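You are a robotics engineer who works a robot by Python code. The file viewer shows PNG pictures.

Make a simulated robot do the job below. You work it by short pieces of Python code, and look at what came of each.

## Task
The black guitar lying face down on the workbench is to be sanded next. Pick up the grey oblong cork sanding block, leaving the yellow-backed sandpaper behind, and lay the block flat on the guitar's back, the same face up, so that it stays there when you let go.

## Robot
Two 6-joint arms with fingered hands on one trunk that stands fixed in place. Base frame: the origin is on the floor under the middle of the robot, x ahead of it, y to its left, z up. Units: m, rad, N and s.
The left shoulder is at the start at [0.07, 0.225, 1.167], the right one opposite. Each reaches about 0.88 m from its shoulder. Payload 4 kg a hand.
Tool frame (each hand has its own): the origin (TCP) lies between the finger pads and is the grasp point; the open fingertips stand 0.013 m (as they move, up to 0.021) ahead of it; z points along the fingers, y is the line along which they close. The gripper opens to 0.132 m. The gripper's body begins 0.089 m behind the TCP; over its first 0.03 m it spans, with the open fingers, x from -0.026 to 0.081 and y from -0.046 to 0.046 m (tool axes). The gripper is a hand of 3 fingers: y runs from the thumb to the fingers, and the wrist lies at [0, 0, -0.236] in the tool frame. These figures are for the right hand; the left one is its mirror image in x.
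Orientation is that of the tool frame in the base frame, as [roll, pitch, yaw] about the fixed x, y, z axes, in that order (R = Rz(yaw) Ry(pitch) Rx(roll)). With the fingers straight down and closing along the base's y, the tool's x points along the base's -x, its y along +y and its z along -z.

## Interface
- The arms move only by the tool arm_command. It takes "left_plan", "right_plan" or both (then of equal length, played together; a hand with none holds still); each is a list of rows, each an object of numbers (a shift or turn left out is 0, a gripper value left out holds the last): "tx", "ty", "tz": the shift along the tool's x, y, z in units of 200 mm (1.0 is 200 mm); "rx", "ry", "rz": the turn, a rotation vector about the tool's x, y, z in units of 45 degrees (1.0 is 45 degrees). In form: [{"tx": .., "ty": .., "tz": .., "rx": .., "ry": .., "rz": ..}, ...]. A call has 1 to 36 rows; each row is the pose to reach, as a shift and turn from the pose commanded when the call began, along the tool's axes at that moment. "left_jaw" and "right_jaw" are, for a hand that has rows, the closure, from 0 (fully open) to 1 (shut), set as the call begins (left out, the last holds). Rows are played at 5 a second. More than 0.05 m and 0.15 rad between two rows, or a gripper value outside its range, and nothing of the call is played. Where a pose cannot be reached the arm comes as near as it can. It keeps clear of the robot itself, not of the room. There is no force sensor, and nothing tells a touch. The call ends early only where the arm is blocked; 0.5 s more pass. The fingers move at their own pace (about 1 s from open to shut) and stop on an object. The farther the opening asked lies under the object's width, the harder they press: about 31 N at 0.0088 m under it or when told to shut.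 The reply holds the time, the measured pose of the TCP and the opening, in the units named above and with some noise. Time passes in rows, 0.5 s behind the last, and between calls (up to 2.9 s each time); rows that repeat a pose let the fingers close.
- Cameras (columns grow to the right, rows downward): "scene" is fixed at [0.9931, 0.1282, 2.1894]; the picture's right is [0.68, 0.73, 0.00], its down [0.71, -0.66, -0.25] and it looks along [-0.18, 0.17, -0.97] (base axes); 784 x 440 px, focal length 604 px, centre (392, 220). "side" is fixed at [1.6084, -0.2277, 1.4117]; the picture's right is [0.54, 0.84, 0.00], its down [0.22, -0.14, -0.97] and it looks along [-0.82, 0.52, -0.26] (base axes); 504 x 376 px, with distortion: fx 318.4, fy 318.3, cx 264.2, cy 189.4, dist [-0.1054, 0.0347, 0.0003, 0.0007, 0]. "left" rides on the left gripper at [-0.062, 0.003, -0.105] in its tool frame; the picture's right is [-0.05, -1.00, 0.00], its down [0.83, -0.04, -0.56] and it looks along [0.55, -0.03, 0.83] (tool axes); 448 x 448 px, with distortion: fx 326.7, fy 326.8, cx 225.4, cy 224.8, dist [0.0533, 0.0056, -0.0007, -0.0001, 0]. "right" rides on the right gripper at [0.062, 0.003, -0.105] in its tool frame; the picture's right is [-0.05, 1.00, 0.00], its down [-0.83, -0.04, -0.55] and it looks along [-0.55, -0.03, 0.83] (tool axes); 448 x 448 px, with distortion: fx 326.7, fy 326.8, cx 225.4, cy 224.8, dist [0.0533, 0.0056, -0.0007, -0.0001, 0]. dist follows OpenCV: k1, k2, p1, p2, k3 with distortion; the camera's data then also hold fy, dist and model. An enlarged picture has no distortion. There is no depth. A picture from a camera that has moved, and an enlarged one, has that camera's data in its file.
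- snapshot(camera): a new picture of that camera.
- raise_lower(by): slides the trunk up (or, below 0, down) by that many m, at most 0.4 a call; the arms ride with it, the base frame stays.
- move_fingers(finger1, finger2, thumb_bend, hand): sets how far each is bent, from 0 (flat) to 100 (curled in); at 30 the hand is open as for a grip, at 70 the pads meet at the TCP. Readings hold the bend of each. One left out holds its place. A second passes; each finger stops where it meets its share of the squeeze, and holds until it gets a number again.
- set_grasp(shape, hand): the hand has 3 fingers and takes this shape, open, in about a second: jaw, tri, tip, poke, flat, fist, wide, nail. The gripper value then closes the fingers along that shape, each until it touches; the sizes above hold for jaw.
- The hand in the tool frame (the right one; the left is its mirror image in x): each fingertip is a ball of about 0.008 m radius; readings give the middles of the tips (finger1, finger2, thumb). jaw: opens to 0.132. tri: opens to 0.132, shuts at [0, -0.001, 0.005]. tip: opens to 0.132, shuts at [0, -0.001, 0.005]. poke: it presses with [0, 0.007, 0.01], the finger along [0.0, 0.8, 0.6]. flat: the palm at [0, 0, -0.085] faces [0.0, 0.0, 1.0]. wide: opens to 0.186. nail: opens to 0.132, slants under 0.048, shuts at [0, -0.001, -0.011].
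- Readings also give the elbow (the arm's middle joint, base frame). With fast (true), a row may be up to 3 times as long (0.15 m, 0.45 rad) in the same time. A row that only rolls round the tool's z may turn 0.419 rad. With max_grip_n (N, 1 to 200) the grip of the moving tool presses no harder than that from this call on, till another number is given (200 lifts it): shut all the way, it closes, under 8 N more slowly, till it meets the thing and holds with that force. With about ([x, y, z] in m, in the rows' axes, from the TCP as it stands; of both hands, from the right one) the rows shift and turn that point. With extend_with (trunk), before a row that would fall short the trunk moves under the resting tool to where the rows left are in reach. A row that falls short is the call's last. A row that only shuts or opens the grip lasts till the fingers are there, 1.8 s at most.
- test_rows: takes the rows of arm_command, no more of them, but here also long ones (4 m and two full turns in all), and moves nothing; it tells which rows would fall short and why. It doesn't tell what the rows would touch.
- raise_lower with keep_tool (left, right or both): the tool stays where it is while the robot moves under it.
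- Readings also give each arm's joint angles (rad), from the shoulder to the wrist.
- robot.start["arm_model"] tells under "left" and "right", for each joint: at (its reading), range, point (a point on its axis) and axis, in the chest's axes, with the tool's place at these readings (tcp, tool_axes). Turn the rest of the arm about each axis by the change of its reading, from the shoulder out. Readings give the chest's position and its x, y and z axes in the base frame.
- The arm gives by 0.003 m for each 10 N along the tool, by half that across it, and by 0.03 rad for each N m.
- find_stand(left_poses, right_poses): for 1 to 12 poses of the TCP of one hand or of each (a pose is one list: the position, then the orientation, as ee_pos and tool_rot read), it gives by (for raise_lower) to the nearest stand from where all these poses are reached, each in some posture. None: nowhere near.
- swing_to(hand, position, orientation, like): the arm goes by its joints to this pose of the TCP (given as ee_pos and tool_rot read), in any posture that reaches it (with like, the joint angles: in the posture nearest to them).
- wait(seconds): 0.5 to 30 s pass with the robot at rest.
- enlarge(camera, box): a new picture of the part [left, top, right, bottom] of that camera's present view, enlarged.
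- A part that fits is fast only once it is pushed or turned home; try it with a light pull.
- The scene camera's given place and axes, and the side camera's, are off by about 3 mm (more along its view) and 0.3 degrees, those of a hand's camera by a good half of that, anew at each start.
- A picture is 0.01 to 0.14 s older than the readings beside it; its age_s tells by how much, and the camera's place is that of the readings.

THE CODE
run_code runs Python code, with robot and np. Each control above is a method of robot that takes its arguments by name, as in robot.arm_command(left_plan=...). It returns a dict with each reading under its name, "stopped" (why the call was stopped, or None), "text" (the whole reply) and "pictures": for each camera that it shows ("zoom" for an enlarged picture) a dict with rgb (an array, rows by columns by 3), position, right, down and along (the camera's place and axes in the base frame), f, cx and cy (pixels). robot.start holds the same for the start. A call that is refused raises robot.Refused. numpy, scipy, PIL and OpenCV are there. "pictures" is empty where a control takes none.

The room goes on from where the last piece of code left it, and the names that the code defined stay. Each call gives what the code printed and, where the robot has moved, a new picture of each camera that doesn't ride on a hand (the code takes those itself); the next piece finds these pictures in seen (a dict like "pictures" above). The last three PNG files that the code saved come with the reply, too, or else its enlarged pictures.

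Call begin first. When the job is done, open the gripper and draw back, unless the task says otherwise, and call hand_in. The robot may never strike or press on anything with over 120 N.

Request:
begin()

```text
The code runs in /workdir/runs/start0.
time_s: 0.0
left_ee_pos: [0.6634, 0.2258, 1.1156]
left_tool_rot: [-3.141, 0.009, -3.141]
left_width: 0.1319
left_shape: jaw
left_bend: [30.0, 30.0, 30.0]
left_fingertips: [[-0.0122, 0.0738, 0.0051], [0.0118, 0.0738, 0.0047], [0.0002, -0.0753, 0.0052]]
left_joint angles: [2.372, 0.0, 0.0, 0.937, 0.0, -1.407, 1.569]
left_elbow: [0.3188, 0.2253, 1.3776]
right_ee_pos: [0.6631, -0.225, 1.1158]
right_tool_rot: [-3.141, 0.009, 3.141]
right_width: 0.1318
right_shape: jaw
right_bend: [30.0, 30.0, 30.0]
right_fingertips: [[0.0116, 0.0742, 0.0047], [-0.0123, 0.0738, 0.0049], [-0.0004, -0.0744, 0.0035]]
right_joint angles: [2.37, 0.0, 0.0, 0.935, 0.0, -1.408, -1.571]
right_elbow: [0.3158, -0.227, 1.3803]
trunk travel left (down, up): [-0.7, 0.14]
chest position: [0.0231, -0.0003, 1.1671]
chest axes: [[0.9998, -0.0001, -0.0192], [0.0001, 1.0, 0.0], [0.0192, 0.0, 0.9998]]
at 0 s; pictures: scene, side
```

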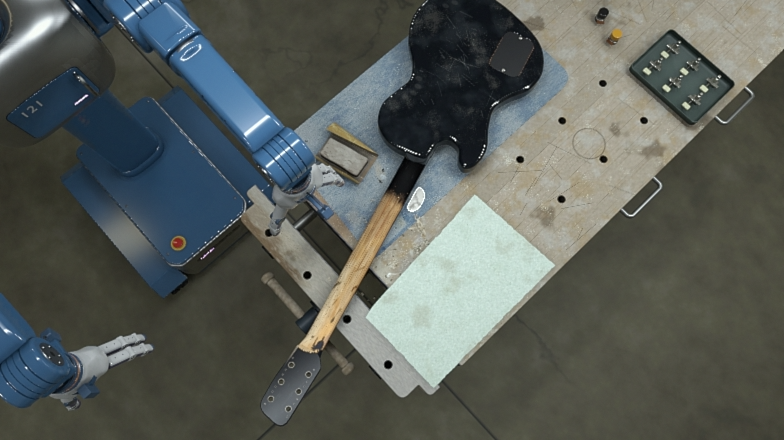

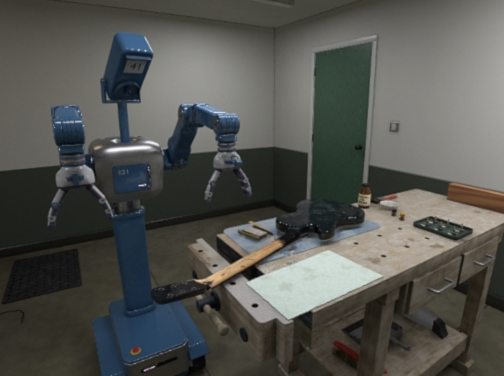

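```python
from PIL import Image
print(robot.start.keys())
r1=robot.enlarge(camera="scene",box=[300,105,400,205])
Image.fromarray(r1['pictures']['zoom']['rgb']).save('a.png')
r2=robot.enlarge(camera="side",box=[215,190,315,265])
Image.fromarray(r2['pictures']['zoom']['rgb']).save('b.png')
r3=robot.snapshot(camera="left")
Image.fromarray(r3['pictures']['left']['rgb']).save('c.png')
for r in (r1,r2,r3):
    for k,p in r['pictures'].items():
        print(k,{a:(b if a!='rgb' else b.shape) for a,b in p.items()})
print(r3['text'])
print(robot.start['arm_model'])
```

```text
dict_keys(['stopped', 'text', 'time_s', 'left_ee_pos', 'left_tool_rot', 'left_width', 'left_shape', 'left_bend', 'left_fingertips', 'left_joint angles', 'left_elbow', 'right_ee_pos', 'right_tool_rot', 'right_width', 'right_shape', 'right_bend', 'right_fingertips', 'right_joint angles', 'right_elbow', 'trunk travel left (down, up)', 'chest position', 'chest axes', 'pictures', 'arm_model'])
zoom {'position': array([0.9931, 0.1282, 2.1894]), 'right': array([0.6837, 0.7298, 0.    ]), 'down': array([ 0.7068, -0.6622, -0.2488]), 'along': array([-0.1816,  0.1701, -0.9686]), 'f': 2659.6, 'cx': 576.8, 'cy': 506.0, 'age_s': 0.042, 'rgb': (440, 784, 3)}
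zoom {'position': array([ 1.6084, -0.2277,  1.4117]), 'right': array([0.5359, 0.8443, 0.    ]), 'down': array([ 0.217 , -0.1377, -0.9664]), 'along': array([-0.8159,  0.5179, -0.257 ]), 'f': 1584.8, 'cx': 248.1, 'cy': -3.3, 'age_s': 0.048, 'rgb': (376, 504, 3)}
left {'position': array([0.7218, 0.2289, 1.2214]), 'right': array([ 0.0491, -0.9988,  0.0016]), 'down': array([-0.835 , -0.0402,  0.5487]), 'along': array([-0.5481, -0.0283, -0.836 ]), 'f': 326.7, 'cx': 225.4, 'cy': 224.8, 'fy': 326.8, 'dist': array([ 0.0533,  0.0056, -0.0007, -0.0001,  0.    ]), 'model': 'radial', 'age_s': 0.027, 'rgb': (448, 448, 3)}
taken
{'left': {'at': [2.37208, 0.00017, 0.0, 0.93794, 0.0007, -1.40656, 1.56975], 'range': [[-1.15192, 2.96706], [-0.40143, 2.56563], [0.0, 0.0], [0.03491, 2.51327], [-2.86234, 2.86234], [-2.00713, 2.00713], [-3.00197, 3.00197]], 'point': [[0.0476, 0.155, 0.0013], [0.0476, 0.225, 0.0013], [0.1135, 0.225, 0.0721], [0.2895, 0.225, 0.2168], [0.3938, 0.2251, 0.2347], [0.6082, 0.2251, 0.2094], [0.6108, 0.225, 0.1545]], 'axis': [[0.0, -1.0, 0.0], [-0.7315, 0.0, 0.6819], [0.0, 0.0, 0.0], [-0.0001, 1.0, -0.0001], [-0.9931, -0.0001, 0.1172], [0.0002, -1.0, 0.0008], [-0.0468, 0.0008, 0.9989]], 'slides': [False, False, False, False, False, False, False], 'tcp': [0.6193, 0.2249, -0.0267], 'tool_axes': [[-0.9989, 0.0007, -0.0468], [0.0008, 1.0, -0.0007], [0.0468, -0.0008, -0.9989]]}, 'right': {'at': [2.37103, 0.00017, 0.0, 0.9355, 0.00017, -1.40813, -1.57115], 'range': [[-1.15192, 2.96706], [-0.40143, 2.56563], [0.0, 0.0], [0.03491, 2.51327], [-2.86234, 2.86234], [-2.00713, 2.00713], [-3.00197, 3.00197]], 'point': [[0.0476, -0.155, 0.0013], [0.0476, -0.225, 0.0013], [0.1136, -0.225, 0.0721], [0.2897, -0.2251, 0.2166], [0.3941, -0.2251, 0.2346], [0.6085, -0.2251, 0.2096], [0.611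, -0.2251, 0.1547]], 'axis': [[0.0, -1.0, 0.0], [0.7307, 0.0, -0.6827], [0.0, 0.0, 0.0], [0.0001, 1.0, 0.0001], [0.9933, -0.0001, -0.1158], [-0.0001, -1.0, -0.0002], [0.0465, 0.0002, -0.9989]], 'slides': [False, False, False, False, False, False, False], 'tcp': [0.6195, -0.225, -0.0265], 'tool_axes': [[-0.9989, -0.0002, -0.0465], [-0.0002, 1.0, 0.0002], [0.0465, 0.0002, -0.9989]]}}
at 0 s; pictures: a.png, b.png, c.png
```

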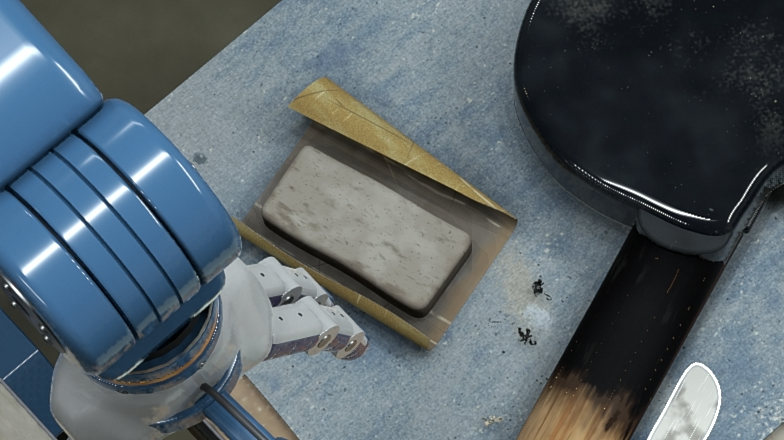

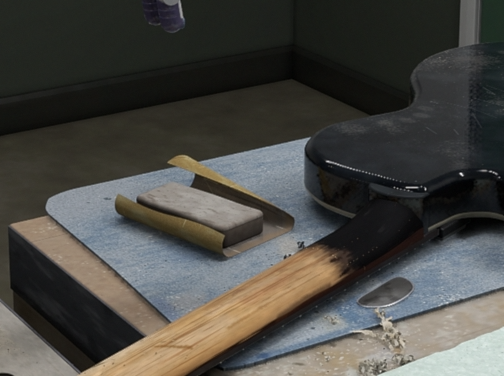

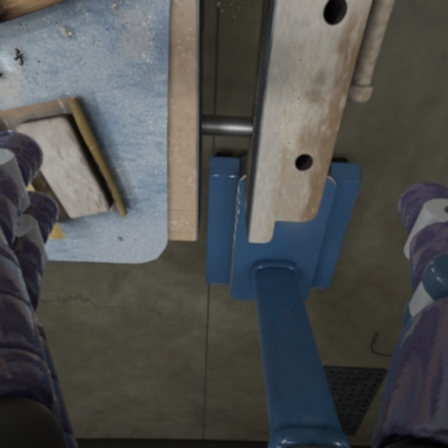

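```python
import cv2
from scipy.spatial.transform import Rotation as Rot
def ray(p,u,v):
    fy=p.get('fy',p['f'])
    if 'dist' in p and p['dist'] is not None:
        K=np.array([[p['f'],0,p['cx']],[0,fy,p['cy']],[0,0,1]])
        x,y=cv2.undistortPoints(np.array([[[u,v]]],float),K,np.array(p['dist'],float))[0,0]
    else:
        x=(u-p['cx'])/p['f'];y=(v-p['cy'])/fy
    d=x*np.array(p['right'])+y*np.array(p['down'])+np.array(p['along'])
    return np.array(p['position']),d/np.linalg.norm(d)
def onz(p,u,v,z):
    o,d=ray(p,u,v);return o+d*(z-o[2])/d[2]
def tri(*obs):
    A=np.zeros((3,3));b=np.zeros(3);R=[]
    for p,u,v in obs:
        o,d=ray(p,u,v);M=np.eye(3)-np.outer(d,d);A+=M;b+=M@o;R.append((o,M))
    X=np.linalg.solve(A,b)
    return X,[round(float(np.linalg.norm(M@(X-o))),4) for o,M in R]
def proj(p,X):
    X=np.array(X,float)-np.array(p['position'])
    c=np.array([X@p['right'],X@p['down'],X@p['along']])
    fy=p.get('fy',p['f'])
    if 'dist' in p and p['dist'] is not None:
        K=np.array([[p['f'],0,p['cx']],[0,fy,p['cy']],[0,0,1]])
        return cv2.projectPoints(c[None],np.zeros(3),np.zeros(3),K,np.array(p['dist'],float))[0][0,0]
    return np.array([p['cx']+p['f']*c[0]/c[2],p['cy']+fy*c[1]/c[2]])
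def save(p,n,s=1):
    im=Image.fromarray(p['rgb'])
    if s!=1: im=im.resize((int(im.width*s),int(im.height*s)),Image.LANCZOS)
    im.save(n)
np.set_printoptions(precision=4,suppress=True)
S1=r1['pictures']['zoom'];D1=r2['pictures']['zoom'];L1=r3['pictures']['left']
S2=robot.enlarge(camera="scene",box=[308,115,388,190])['pictures']['zoom']
D2=robot.enlarge(camera="side",box=[230,212,286,254])['pictures']['zoom']
S3=robot.enlarge(camera="scene",box=[350,0,600,200])['pictures']['zoom']
save(S2,'a.png',1.5);save(D2,'b.png',2);save(S3,'c.png',1.5)
print(S2['f'],D2['f'],S3['f'])
```

```text
3546.1 2829.6 1329.8
at 0 s; pictures: a.png, b.png, c.png
```

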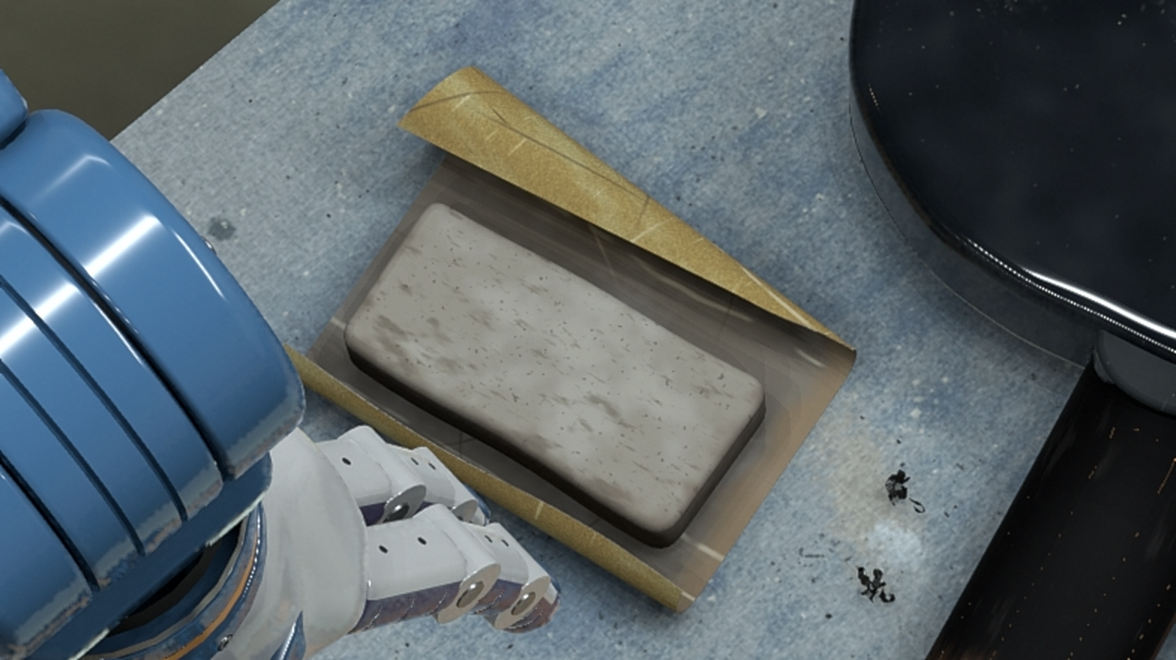

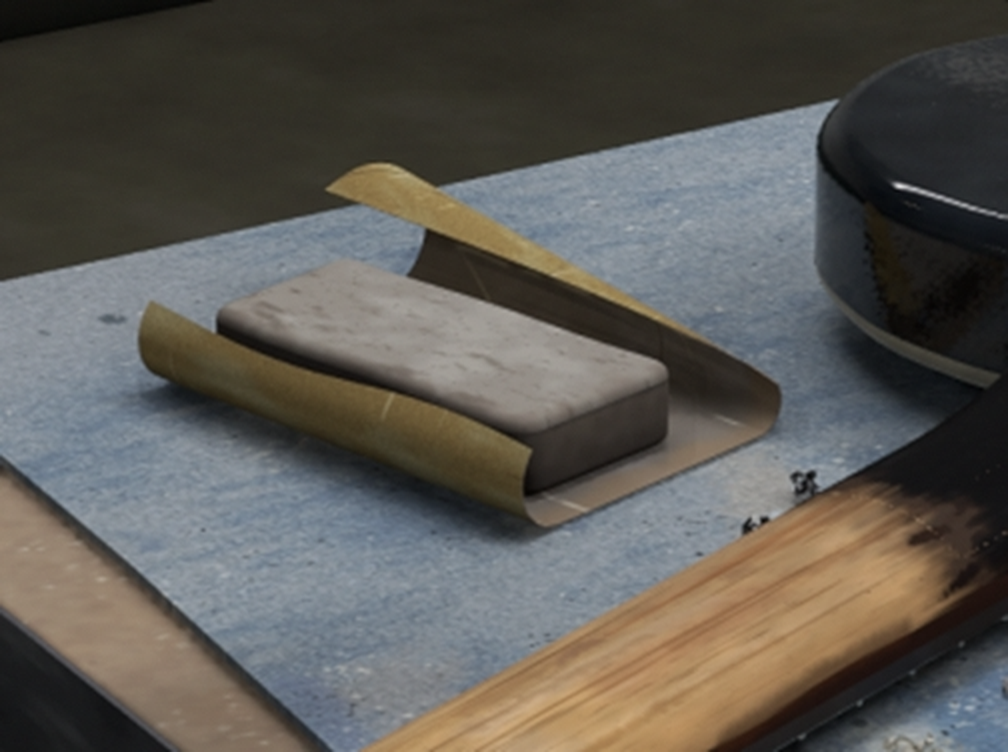

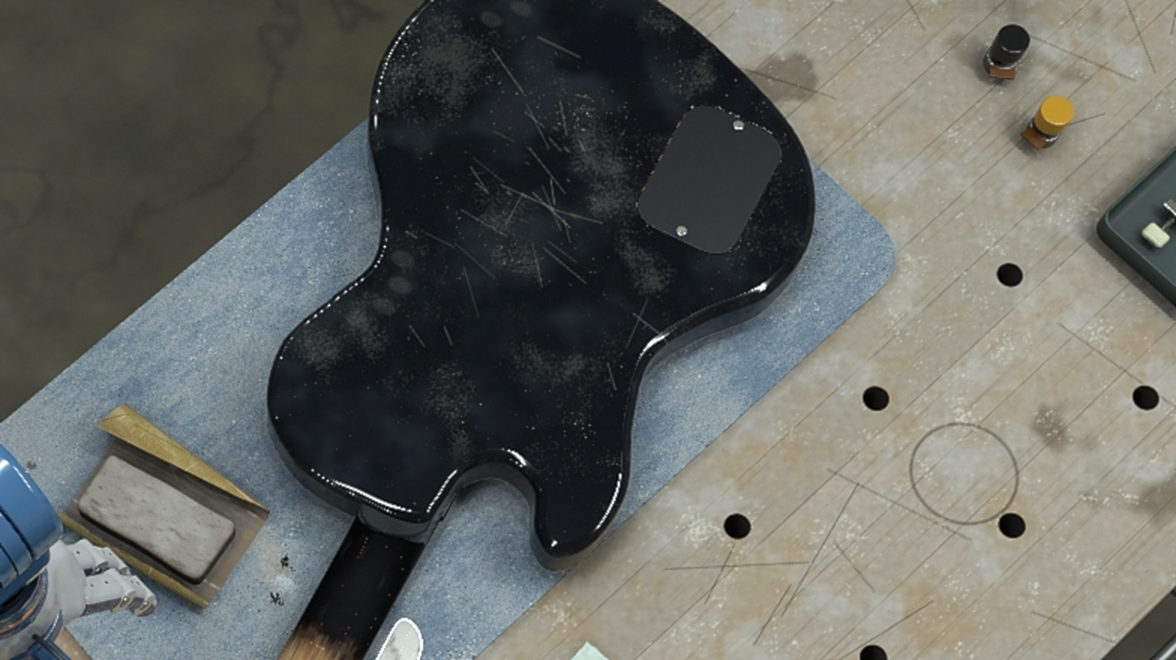

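```python
def T(a,b): return tri((S2,a[0]/1.5,a[1]/1.5),(D2,b[0]/2,b[1]/2))
for n,a,b in [('A',(436,200),(342,257)),('B',(340,335),(212,312)),('C',(668,538),(533,435)),('D',(768,386),(672,366)),
 ('curl tip',(398,124),(326,190)),('paper far -y top',(683,596),(532,450)),('paper far +y top',(855,352),(778,385)),('spot',(220,229),(113,319)),('crumb',(898,488),(803,484)),('crumb2',(872,583),(755,526))]:
    print(n,T(a,b))
D3=robot.enlarge(camera="side",box=[265,185,375,255])['pictures']['zoom']
save(D3,'a.png',2)
```

```text
A (array([0.5232, 0.3829, 0.9209]), [0.0022, 0.0022])
B (array([0.5338, 0.3416, 0.9197]), [0.0029, 0.0029])
C (array([0.6311, 0.3669, 0.9188]), [0.004, 0.004])
D (array([0.6187, 0.4117, 0.9205]), [0.0034, 0.0034])
curl tip (array([0.5051, 0.3882, 0.9307]), [0.0029, 0.0029])
paper far -y top (array([0.6458, 0.3582, 0.9227]), [0.0035, 0.0035])
paper far +y top (array([0.6249, 0.436 , 0.9127]), [0.0036, 0.0036])
spot (array([0.4839, 0.3415, 0.9009]), [0.003, 0.003])
crumb (array([0.6569, 0.4211, 0.904 ]), [0.0036, 0.0036])
crumb2 (array([0.6712, 0.3988, 0.9049]), [0.0036, 0.0036])
at 0 s; pictures: a.png
```

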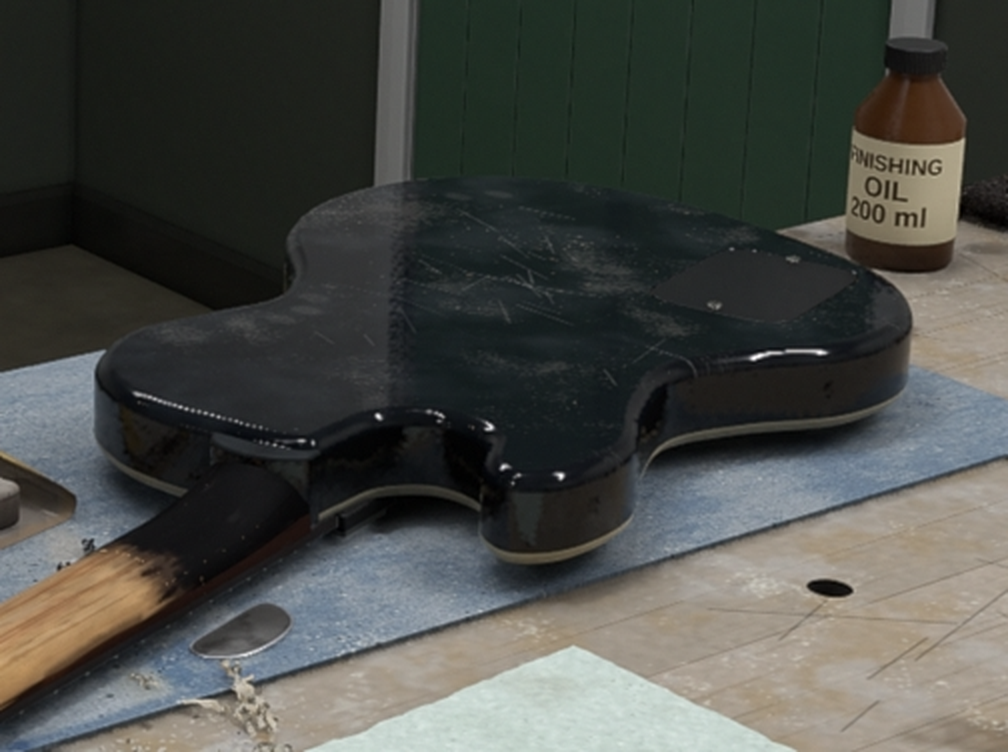

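```python
for n,a,b in [('screw1',(738,125),(793,259)),('screw2',(681,231),(714,305)),('scr',(556,210),(538,288)),('scr2',(641,317),(655,345)),('scr3',(447,335),(369,341)),('scr4',(417,336),(323,340)),('scr5',(611,375),(609,378))]:
    print(n,tri((S3,a[0]/1.5,a[1]/1.5),(D3,b[0]/2,b[1]/2)))
state={'r':robot.start}
def pose():
    r=state['r'];return np.array(r['left_ee_pos']),Rot.from_euler('xyz',r['left_tool_rot']).as_matrix()
def Rdown(yaw_deg):
    a=np.radians(yaw_deg);y=np.array([np.cos(a),np.sin(a),0]);z=np.array([0,0,-1.]);return np.column_stack([np.cross(y,z),y,z])
def rows_to(P,R=None,step=0.025,astep=0.1,hold=1):
    p0,R0=pose()
    if R is None: R=R0
    d=R0.T@(np.array(P)-p0);rv=Rot.from_matrix(R0.T@R).as_rotvec()
    n=int(max(1,np.ceil(np.linalg.norm(d)/step),np.ceil(np.linalg.norm(rv)/astep)))
    rows=[]
    for i in list(range(1,n+1))+[n]*hold:
        s=i/n;t=d*s/0.2;w=rv*s/(np.pi/4)
        rows.append(dict(tx=float(t[0]),ty=float(t[1]),tz=float(t[2]),rx=float(w[0]),ry=float(w[1]),rz=float(w[2])))
    return rows
def rep(r):
    print('t',r['time_s'],'stop',r['stopped'],'pos',r['left_ee_pos'],'rot',r['left_tool_rot'],'w',r['left_width'],'bend',r['left_bend'],'tips',r['left_fingertips'],'q',r['left_joint angles'],'elbow',r['left_elbow'])
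def go(P,R=None,step=0.025,astep=0.1,hold=1,**kw):
    r=robot.arm_command(left_plan=rows_to(P,R,step,astep,hold),**kw);state['r']=r;rep(r);return r
def snap(c='left'):
    return robot.snapshot(camera=c)['pictures'][c]
rows=rows_to([0.577,0.376,1.08],Rdown(15.5))
print(robot.test_rows(left_plan=rows)['text'])
```

```text
screw1 (array([0.6518, 0.8562, 0.9558]), [0.0044, 0.0044])
screw2 (array([0.6813, 0.7693, 0.9559]), [0.0044, 0.0044])
scr (array([0.6112, 0.7197, 0.9536]), [0.0048, 0.0048])
scr2 (array([0.7076, 0.7036, 0.9561]), [0.0044, 0.0044])
scr3 (array([0.6266, 0.5999, 0.9537]), [0.0042, 0.0042])
scr4 (array([0.6128, 0.5843, 0.9531]), [0.0036, 0.0036])
scr5 (array([0.7229, 0.6599, 0.9535]), [0.0043, 0.0043])
every row is in reach
left fingertips at the last pose, as now bent (base frame): [[0.65, 0.383, 1.075], [0.644, 0.406, 1.075], [0.504, 0.355, 1.075]]
at 0 s; pictures: scene, side
```

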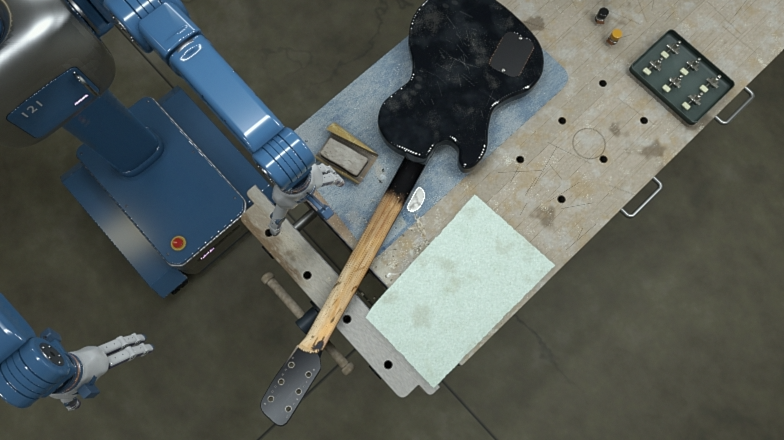

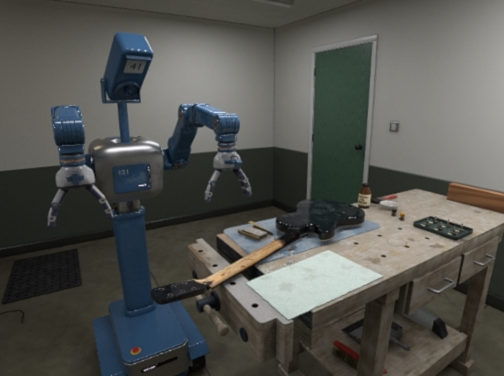

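```python
go([0.577,0.376,1.08],Rdown(15.5),hold=2)
L2=snap();save(L2,'a.png',2)
for X in [(0.5232,0.3829,0.9209),(0.5338,0.3416,0.9197),(0.6311,0.3669,0.9188),(0.6187,0.4117,0.9205)]: print(proj(L2,X)*2)
```

```text
t 4.1 stop None pos [0.5762, 0.3751, 1.0826] rot [3.137, 0.009, 1.835] w 0.1319 bend [30.0, 30.0, 30.0] tips [[-0.0122, 0.0738, 0.0051], [0.0118, 0.0738, 0.0047], [0.0002, -0.0753, 0.0052]] q [2.628, 0.382, 0.0, 1.403, -0.347, -1.187, 0.197] elbow [0.2417, 0.3435, 1.4111]
[566.8491 264.6962]
[586.0447 148.8295]
[314.4982 128.7914]
[322.3708 257.7565]
at 4 s; pictures: scene, side, a.png
```

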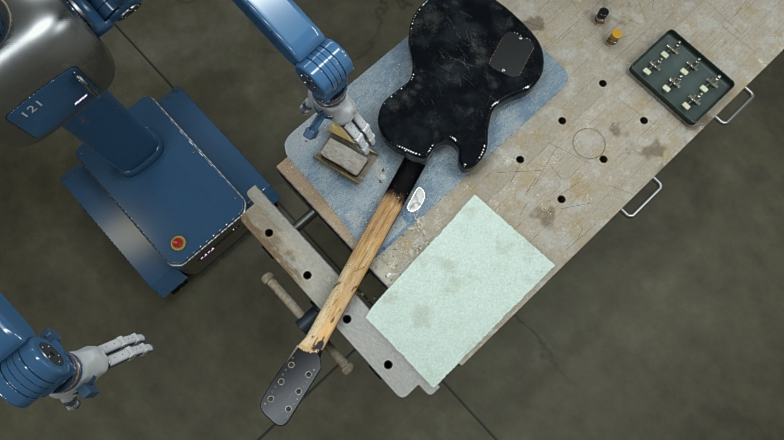

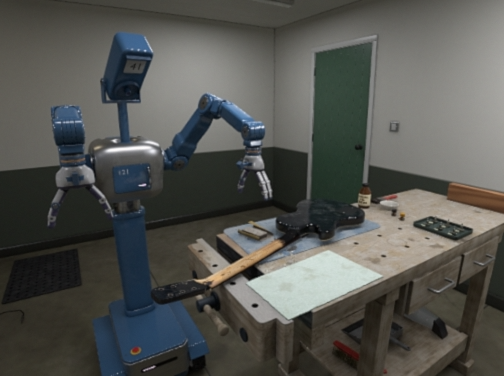

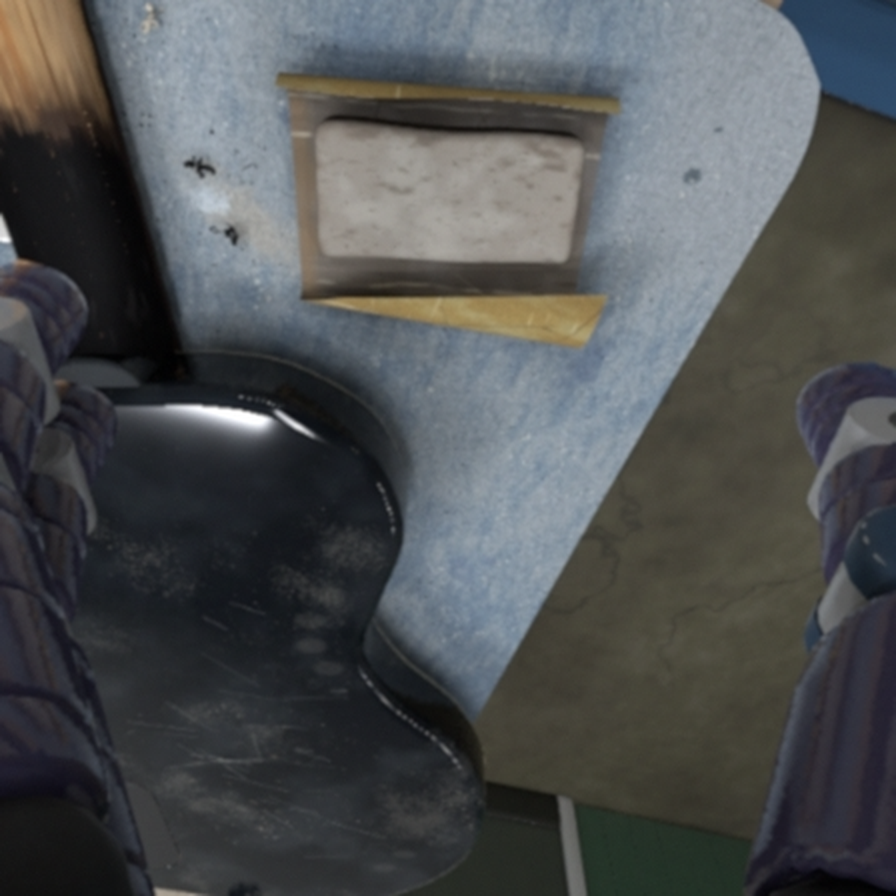

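```python
Z2=robot.enlarge(camera="left",box=[120,10,330,220])['pictures']['zoom'];save(Z2,'a.png',2)
go([0.577,0.376,1.0],Rdown(15.5),hold=2)
L3=snap();save(L3,'b.png',2)
Z3=robot.enlarge(camera="left",box=[90,20,360,290])['pictures']['zoom'];save(Z3,'c.png',2)
```

```text
t 5.7 stop None pos [0.5752, 0.3773, 0.9982] rot [-3.141, -0.01, 1.847] w 0.1319 bend [30.0, 30.0, 30.0] tips [[-0.0122, 0.0738, 0.0051], [0.0118, 0.0738, 0.0047], [0.0002, -0.0753, 0.0052]] q [2.505, 0.408, 0.0, 1.482, -0.393, -1.0, 0.237] elbow [0.272, 0.3517, 1.3846]
at 6 s; pictures: scene, side, a.png, b.png, c.png
```

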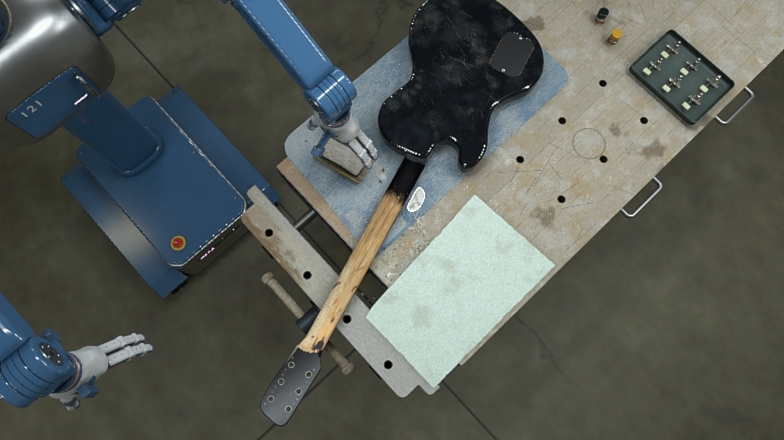

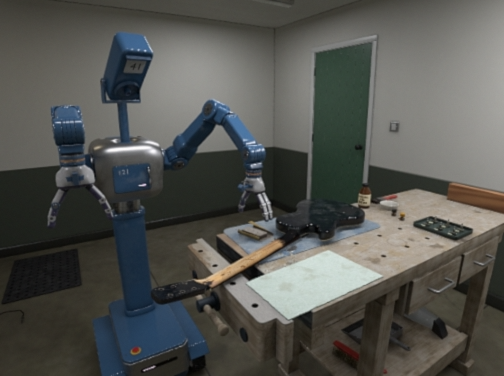

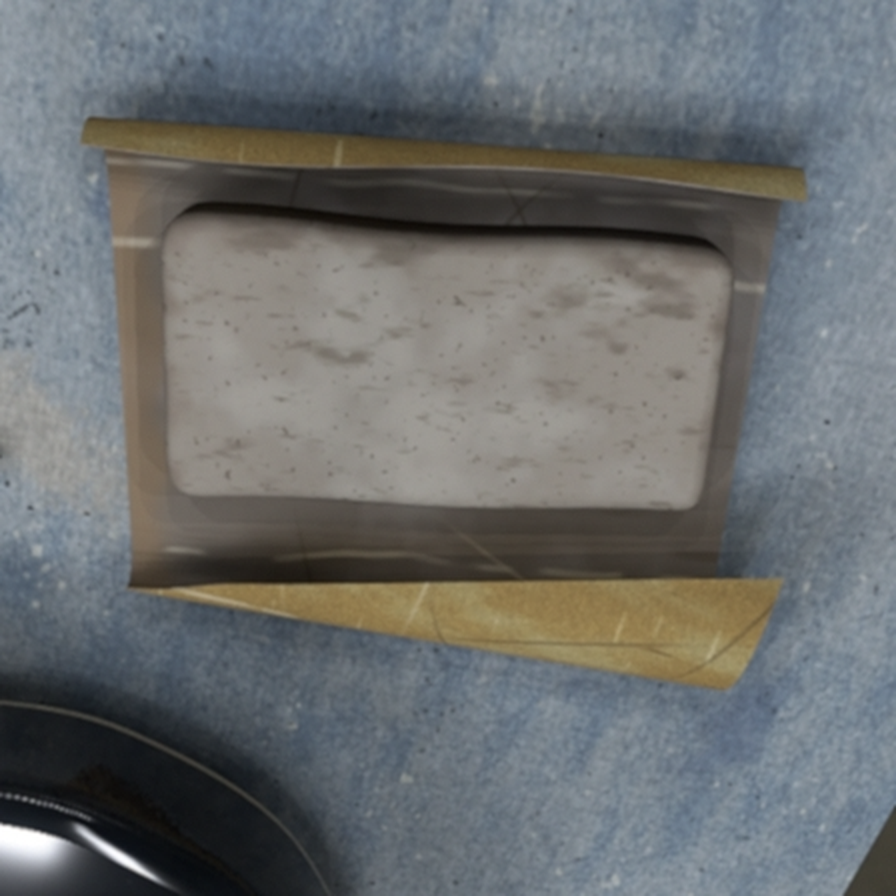

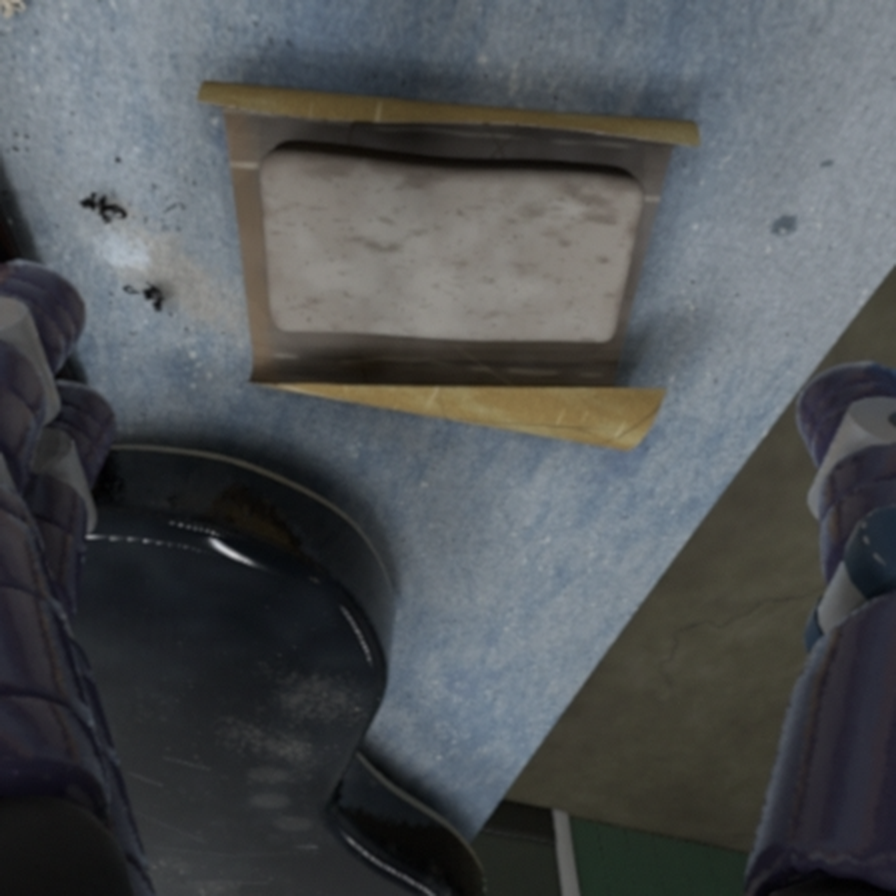

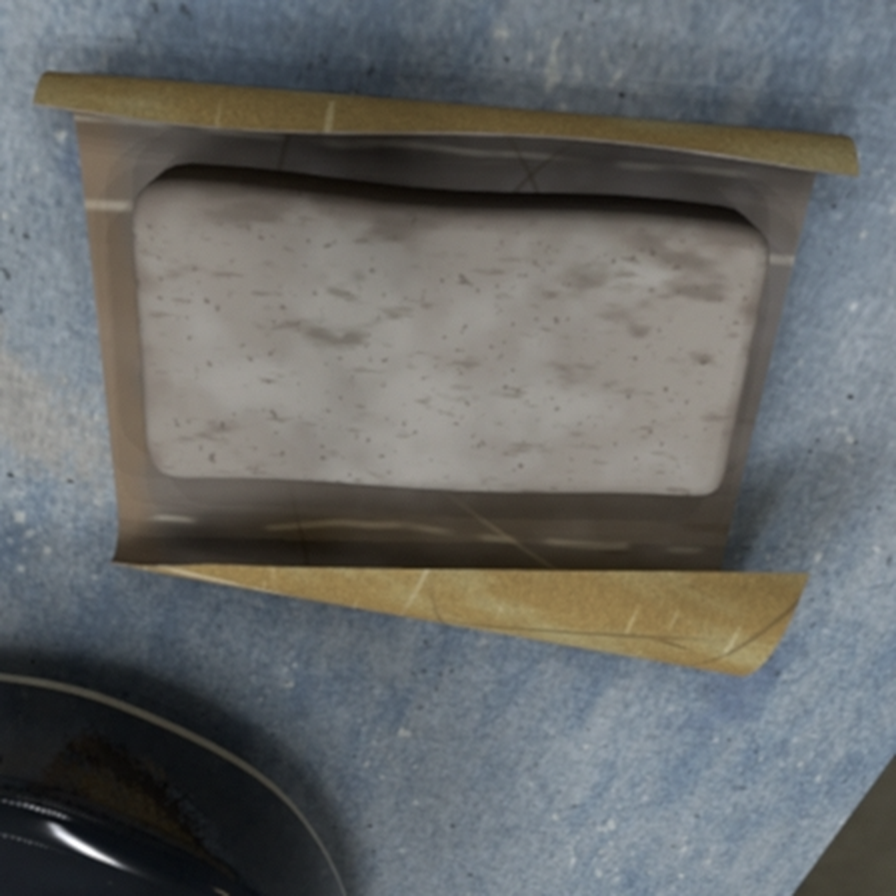

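```python
def h(p,u,v,s=2): return (p,(u+.5)/s-.5,(v+.5)/s-.5)
pts={'dot':[(Z2,678,374),(Z3,702,358),(S2,447,256,1.5)],
'smudge':[(Z2,345,356),(Z3,342,338),(S2,603,407,1.5)],
'curl tip':[(Z2,782,578),(Z3,808,574),(S2,398,124,1.5),(D2,326,190)],
'paper D':[(Z2,130,586),(Z3,113,561),(S2,855,352,1.5),(D2,778,385)],
'white mark far':[(Z2,113,241),(Z3,86,205),(S2,722,560,1.5),(D2,583,509)],
'white mark near':[(Z2,764,289),(Z3,794,260),(S2,331,320,1.5)],
'spot':[(L2,692,176),(L3,784,225),(S2,220,229,1.5),(D2,113,319)],
}
for k,o in pts.items():
    ob=[h(*x) for x in o]
    print(k,tri(*ob),'hand only',tri(*ob[:2]))
    if len(ob)>3: print('    hand+side',tri(ob[0],ob[1],ob[3]))
for z in (0.917,0.92,0.923):
    print(z)
    for p,c in ((Z2,[(163,260),(170,470),(730,275),(703,490),(250,218),(660,240),(200,495),(670,509)]),(Z3,[(134,230),(147,450),(768,260),(727,470),(230,185),(690,222),(190,477),(690,495)])):
        Q=np.array([onz(*h(p,*x),z) for x in c])
        a=np.radians(15.5);U=np.array([np.cos(a),np.sin(a),0]);V=np.array([-np.sin(a),np.cos(a),0])
        print(np.round((Q-[0.577,0.376,0])@U*1000,1),np.round((Q-[0.577,0.376,0])@V*1000,1))
```

```text
dot (array([0.5376, 0.3641, 0.9244]), [0.0043, 0.0036, 0.0079]) hand only (array([0.5376, 0.3604, 0.9229]), [0.0005, 0.0005])
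smudge (array([0.595 , 0.3738, 0.9298]), [0.0005, 0.0007, 0.001]) hand only (array([0.5949, 0.374 , 0.9312]), [0.0003, 0.0003])
curl tip (array([0.5056, 0.3875, 0.9311]), [0.0009, 0.0002, 0.0026, 0.0031]) hand only (array([0.5069, 0.3862, 0.9336]), [0.0005, 0.0005])
    hand+side (array([0.5063, 0.3881, 0.9311]), [0.0016, 0.0007, 0.0022])
paper D (array([0.6248, 0.4356, 0.9127]), [0.0007, 0.0001, 0.0033, 0.0038]) hand only (array([0.6242, 0.4329, 0.9173]), [0.0001, 0.0001])
    hand+side (array([0.6254, 0.4372, 0.9116]), [0.0018, 0.0008, 0.0025])
white mark far (array([0.641 , 0.3746, 0.9039]), [0.0008, 0.0004, 0.0034, 0.0031]) hand only (array([0.6404, 0.3735, 0.9085]), [0.0004, 0.0004])
    hand+side (array([0.6419, 0.3756, 0.903 ]), [0.0013, 0.0006, 0.0017])
white mark near (array([0.5244, 0.3434, 0.907 ]), [0.0006, 0.0013, 0.0018]) hand only (array([0.5244, 0.3443, 0.9045]), [0.0003, 0.0003])
spot (array([0.485 , 0.3404, 0.9017]), [0.0011, 0.0004, 0.0029, 0.0034]) hand only (array([0.4853, 0.3398, 0.9016]), [0.0005, 0.0005])
    hand+side (array([0.4863, 0.3408, 0.9023]), [0.0017, 0.0008, 0.0025])
0.917
[ 50.2  51.3 -50.3 -51.1  34.6 -37.2  45.8 -45.3] [-18.4  18.7 -20.7  17.5 -25.8 -25.8  23.2  21.5]
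[ 50.5  52.1 -50.9 -51.5  34.9 -37.3  44.8 -45.8] [-17.5  19.6 -18.7  17.5 -25.1 -23.8  24.4  22.8]
0.92
[ 49.7  50.7 -49.8 -50.6  34.3 -36.8  45.3 -44.8] [-18.8  17.8 -21.2  16.6 -26.2 -26.2  22.3  20.5]
[ 49.7  51.3 -50.  -50.7  34.4 -36.7  44.2 -45. ] [-18.2  18.3 -19.4  16.3 -25.6 -24.3  23.   21.4]
0.923
[ 49.1  50.2 -49.2 -50.   33.9 -36.3  44.8 -44.3] [-19.3  16.9 -21.6  15.7 -26.6 -26.6  21.3  19.6]
[ 49.   50.5 -49.2 -49.8  33.9 -36.   43.5 -44.2] [-18.9  17.  -20.1  15.  -26.2 -24.9  21.6  20.1]
at 6 s; pictures: none, as the robot has not moved
```

```python
Pc=np.array([0.5775,0.3744,0.985])
for j in (0.27,0.22,0.1):
    r=go(Pc,Rdown(15.5),hold=3,left_jaw=j)
print(r['text'])
```

```text
t 6.9 stop None pos [0.5781, 0.3738, 0.9835] rot [3.138, 0.003, 1.84] w 0.0943 bend [43.0, 43.0, 40.0] tips [[-0.0114, 0.0523, 0.006], [0.0116, 0.0522, 0.0056], [-0.0002, -0.0533, 0.0047]] q [2.482, 0.407, 0.0, 1.487, -0.38, -0.965, 0.227] elbow [0.2771, 0.3541, 1.3836]
t 7.8 stop None pos [0.5788, 0.3769, 0.9851] rot [3.138, 0.003, 1.84] w 0.1002 bend [39.0, 39.0, 40.0] tips [[-0.0121, 0.0593, 0.0056], [0.0121, 0.0588, 0.0051], [-0.0002, -0.0594, 0.0038]] q [2.485, 0.412, 0.0, 1.489, -0.384, -0.969, 0.227] elbow [0.2755, 0.3544, 1.3832]
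t 8.7 stop None pos [0.577, 0.3737, 0.9848] rot [-3.138, -0.001, 1.843] w 0.1173 bend [34.0, 34.0, 35.0] tips [[-0.0117, 0.0672, 0.0038], [0.0111, 0.0675, 0.0058], [-0.0002, -0.0691, 0.0035]] q [2.489, 0.403, 0.0, 1.496, -0.384, -0.972, 0.239] elbow [0.2713, 0.3536, 1.3828]
time_s: 8.7
left_ee_pos: [0.577, 0.3737, 0.9848]
left_tool_rot: [-3.138, -0.001, 1.843]
left_width: 0.1173
left_shape: jaw
left_bend: [34.0, 34.0, 35.0]
left_fingertips: [[-0.0117, 0.0672, 0.0038], [0.0111, 0.0675, 0.0058], [-0.0002, -0.0691, 0.0035]]
left_joint angles: [2.489, 0.403, 0.0, 1.496, -0.384, -0.972, 0.239]
left_elbow: [0.2713, 0.3536, 1.3828]
right_ee_pos: [0.6634, -0.2259, 1.1147]
right_tool_rot: [-3.141, 0.01, 3.141]
right_width: 0.1318
right_shape: jaw
right_bend: [30.0, 30.0, 30.0]
right_fingertips: [[0.0116, 0.0742, 0.0047], [-0.0123, 0.0738, 0.0049], [-0.0004, -0.0744, 0.0035]]
right_joint angles: [2.372, 0.0, 0.0, 0.937, 0.0, -1.405, -1.571]
right_elbow: [0.3174, -0.2257, 1.3786]
left joints allow a turn about the tool's z of: [3.142, -2.793]
trunk travel left (down, up): [-0.7, 0.14]
chest position: [0.0226, 0.0001, 1.1663]
chest axes: [[0.9998, 0.0, -0.0192], [0.0, 1.0, -0.0002], [0.0192, 0.0002, 0.9998]]
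at 9 s; pictures: scene, side
```

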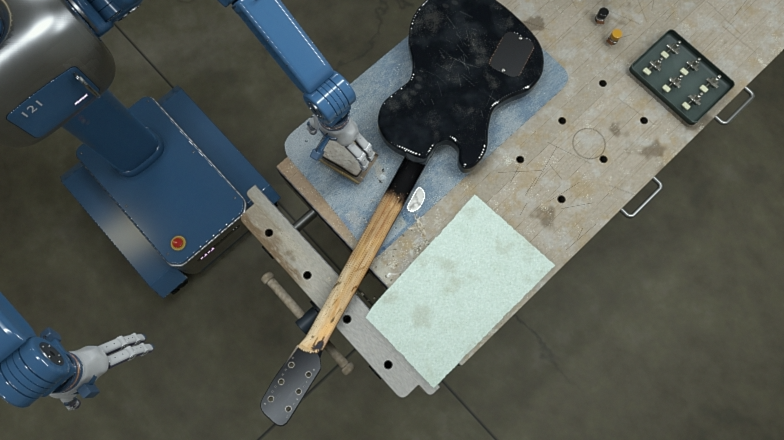

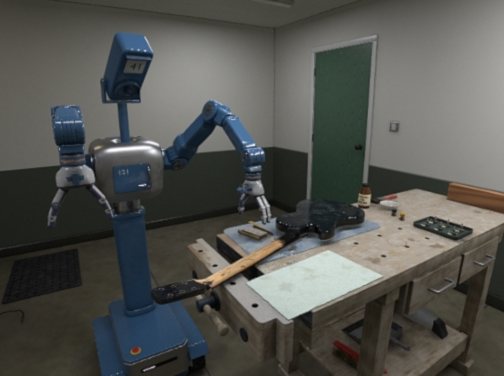

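```python
go([0.5775,0.3744,0.942],Rdown(15.5),step=0.012,hold=3)
L4=snap();save(L4,'a.png',2)
D4=robot.enlarge(camera="side",box=[215,180,299,250])['pictures']['zoom'];save(D4,'b.png',2)
S4=robot.enlarge(camera="scene",box=[300,105,400,195])['pictures']['zoom'];save(S4,'c.png',1.5)
```

```text
t 10.2 stop None pos [0.5782, 0.3723, 0.9427] rot [-3.139, 0.0, 1.84] w 0.1173 bend [34.0, 34.0, 35.0] tips [[-0.0117, 0.0672, 0.0038], [0.0111, 0.0675, 0.0058], [-0.0002, -0.0691, 0.0035]] q [2.405, 0.407, 0.0, 1.503, -0.382, -0.881, 0.236] elbow [0.29, 0.3532, 1.3637]
at 10 s; pictures: scene, side, a.png, b.png, c.png
```

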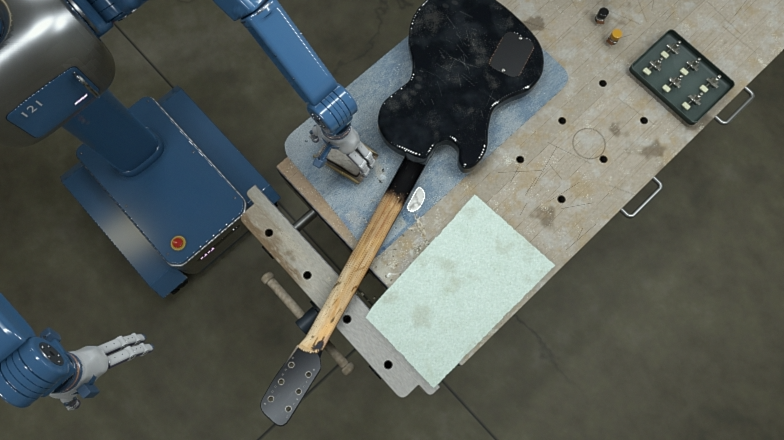

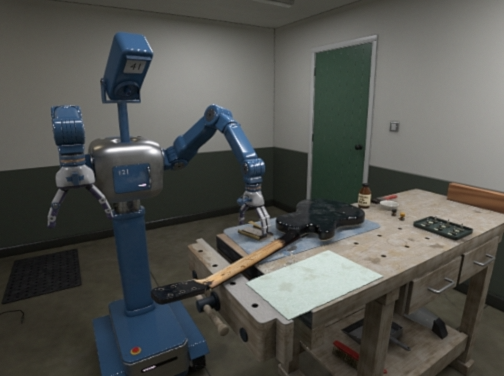

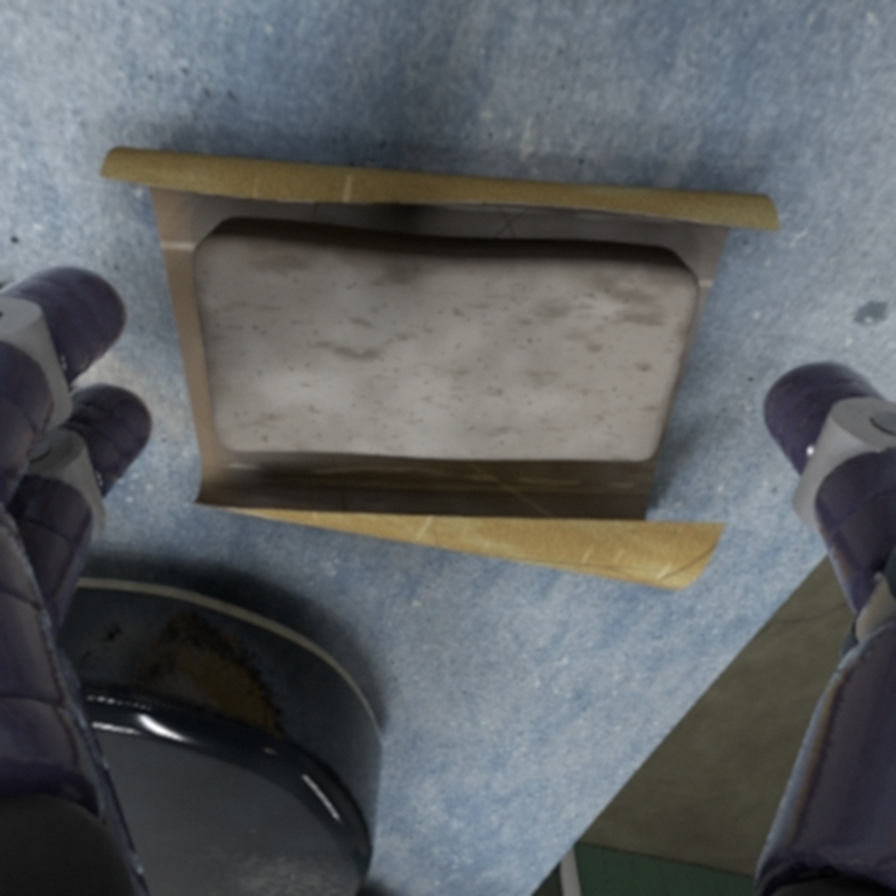

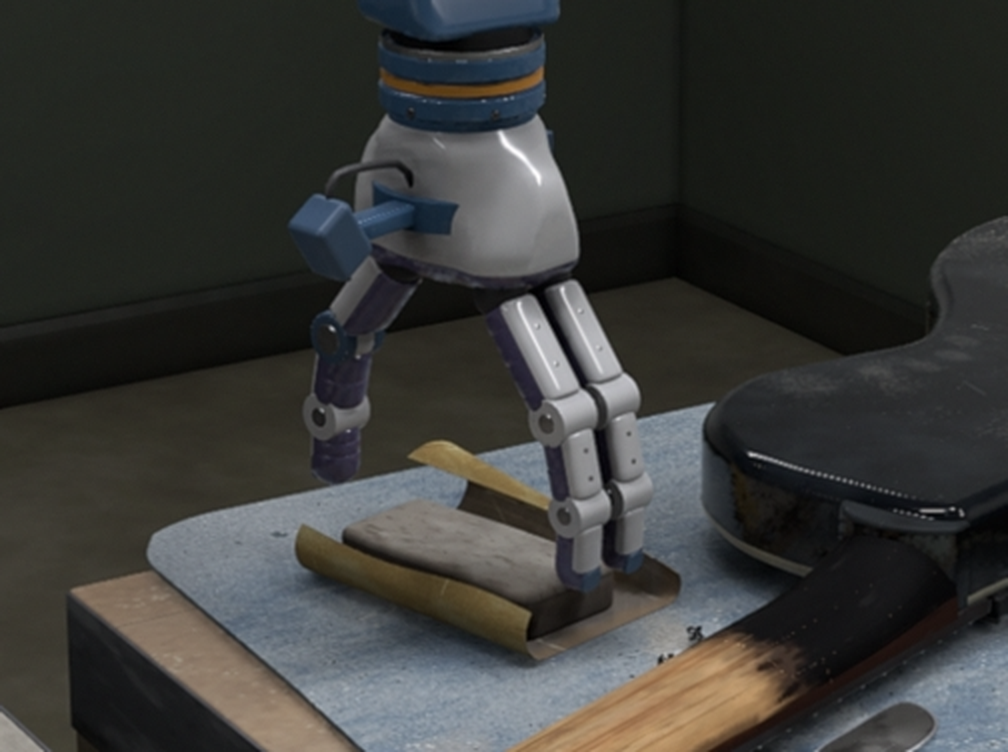

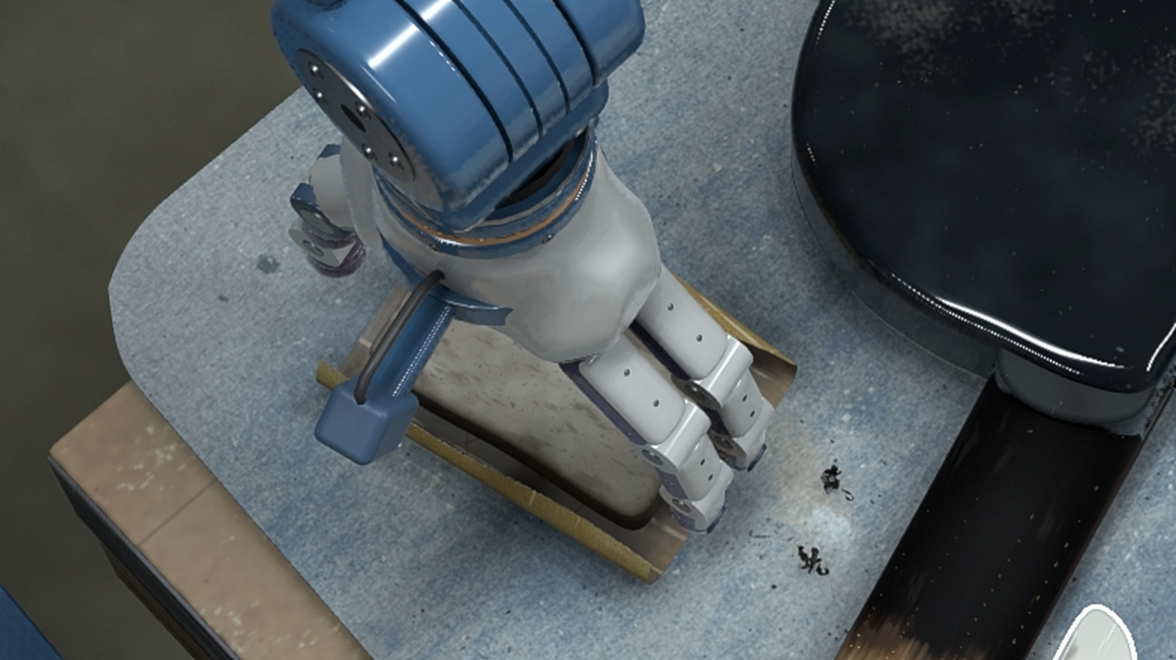

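```python
a=np.radians(15.5);U=np.array([np.cos(a),np.sin(a),0]);V=np.array([-np.sin(a),np.cos(a),0])
print('dot',tri(h(Z2,678,374),h(Z3,702,358),h(L4,647,367)))
print('wm far',tri(h(Z2,113,241),h(Z3,86,205),h(L4,161,245)))
print('wm near',tri(h(Z2,764,289),h(Z3,794,260),h(L4,712,284)))
print('spot',tri(h(L2,692,176),h(L3,784,225),h(L4,872,312)))
c=[(195,270),(215,430),(699,290),(661,440),(270,243),(640,272),(250,451),(630,461)]
Q=np.array([onz(*h(L4,*x),0.9195) for x in c])
print(np.round((Q-[0.5775,0.3744,0])@U*1000,1),np.round((Q-[0.5775,0.3744,0])@V*1000,1))
for i in range(3):
    r=robot.wait(seconds=0.5);rep(r)
state['r']=r
```

```text
dot (array([0.5378, 0.3604, 0.9232]), [0.0006, 0.0003, 0.0003])
wm far (array([0.6406, 0.3734, 0.9084]), [0.0002, 0.0007, 0.0005])
wm near (array([0.524 , 0.3447, 0.9027]), [0.0006, 0.0002, 0.0005])
spot (array([0.4852, 0.34  , 0.9014]), [0.0006, 0.0003, 0.0003])
[ 50.7  52.5 -49.7 -50.5  35.5 -37.1  45.2 -44.5] [-17.3  19.9 -18.3  17.6 -23.5 -21.5  25.4  23.8]
t 10.7 stop None pos [0.5783, 0.3724, 0.9427] rot [-3.139, 0.0, 1.84] w 0.1173 bend [34.0, 34.0, 35.0] tips [[-0.0117, 0.0672, 0.0038], [0.0111, 0.0675, 0.0058], [-0.0002, -0.0691, 0.0035]] q [2.405, 0.407, 0.0, 1.504, -0.382, -0.881, 0.236] elbow [0.29, 0.3532, 1.3637]
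t 11.2 stop None pos [0.5784, 0.3724, 0.9427] rot [-3.139, 0.0, 1.84] w 0.1173 bend [34.0, 34.0, 35.0] tips [[-0.0117, 0.0672, 0.0038], [0.0111, 0.0675, 0.0058], [-0.0002, -0.0691, 0.0035]] q [2.405, 0.407, 0.0, 1.504, -0.382, -0.881, 0.236] elbow [0.29, 0.3532, 1.3637]
t 11.7 stop None pos [0.5784, 0.3724, 0.9427] rot [-3.139, 0.0, 1.84] w 0.1173 bend [34.0, 34.0, 35.0] tips [[-0.0117, 0.0672, 0.0038], [0.0111, 0.0675, 0.0058], [-0.0002, -0.0691, 0.0035]] q [2.405, 0.407, 0.0, 1.504, -0.382, -0.881, 0.236] elbow [0.29, 0.3532, 1.3637]
at 12 s; pictures: scene, side
```

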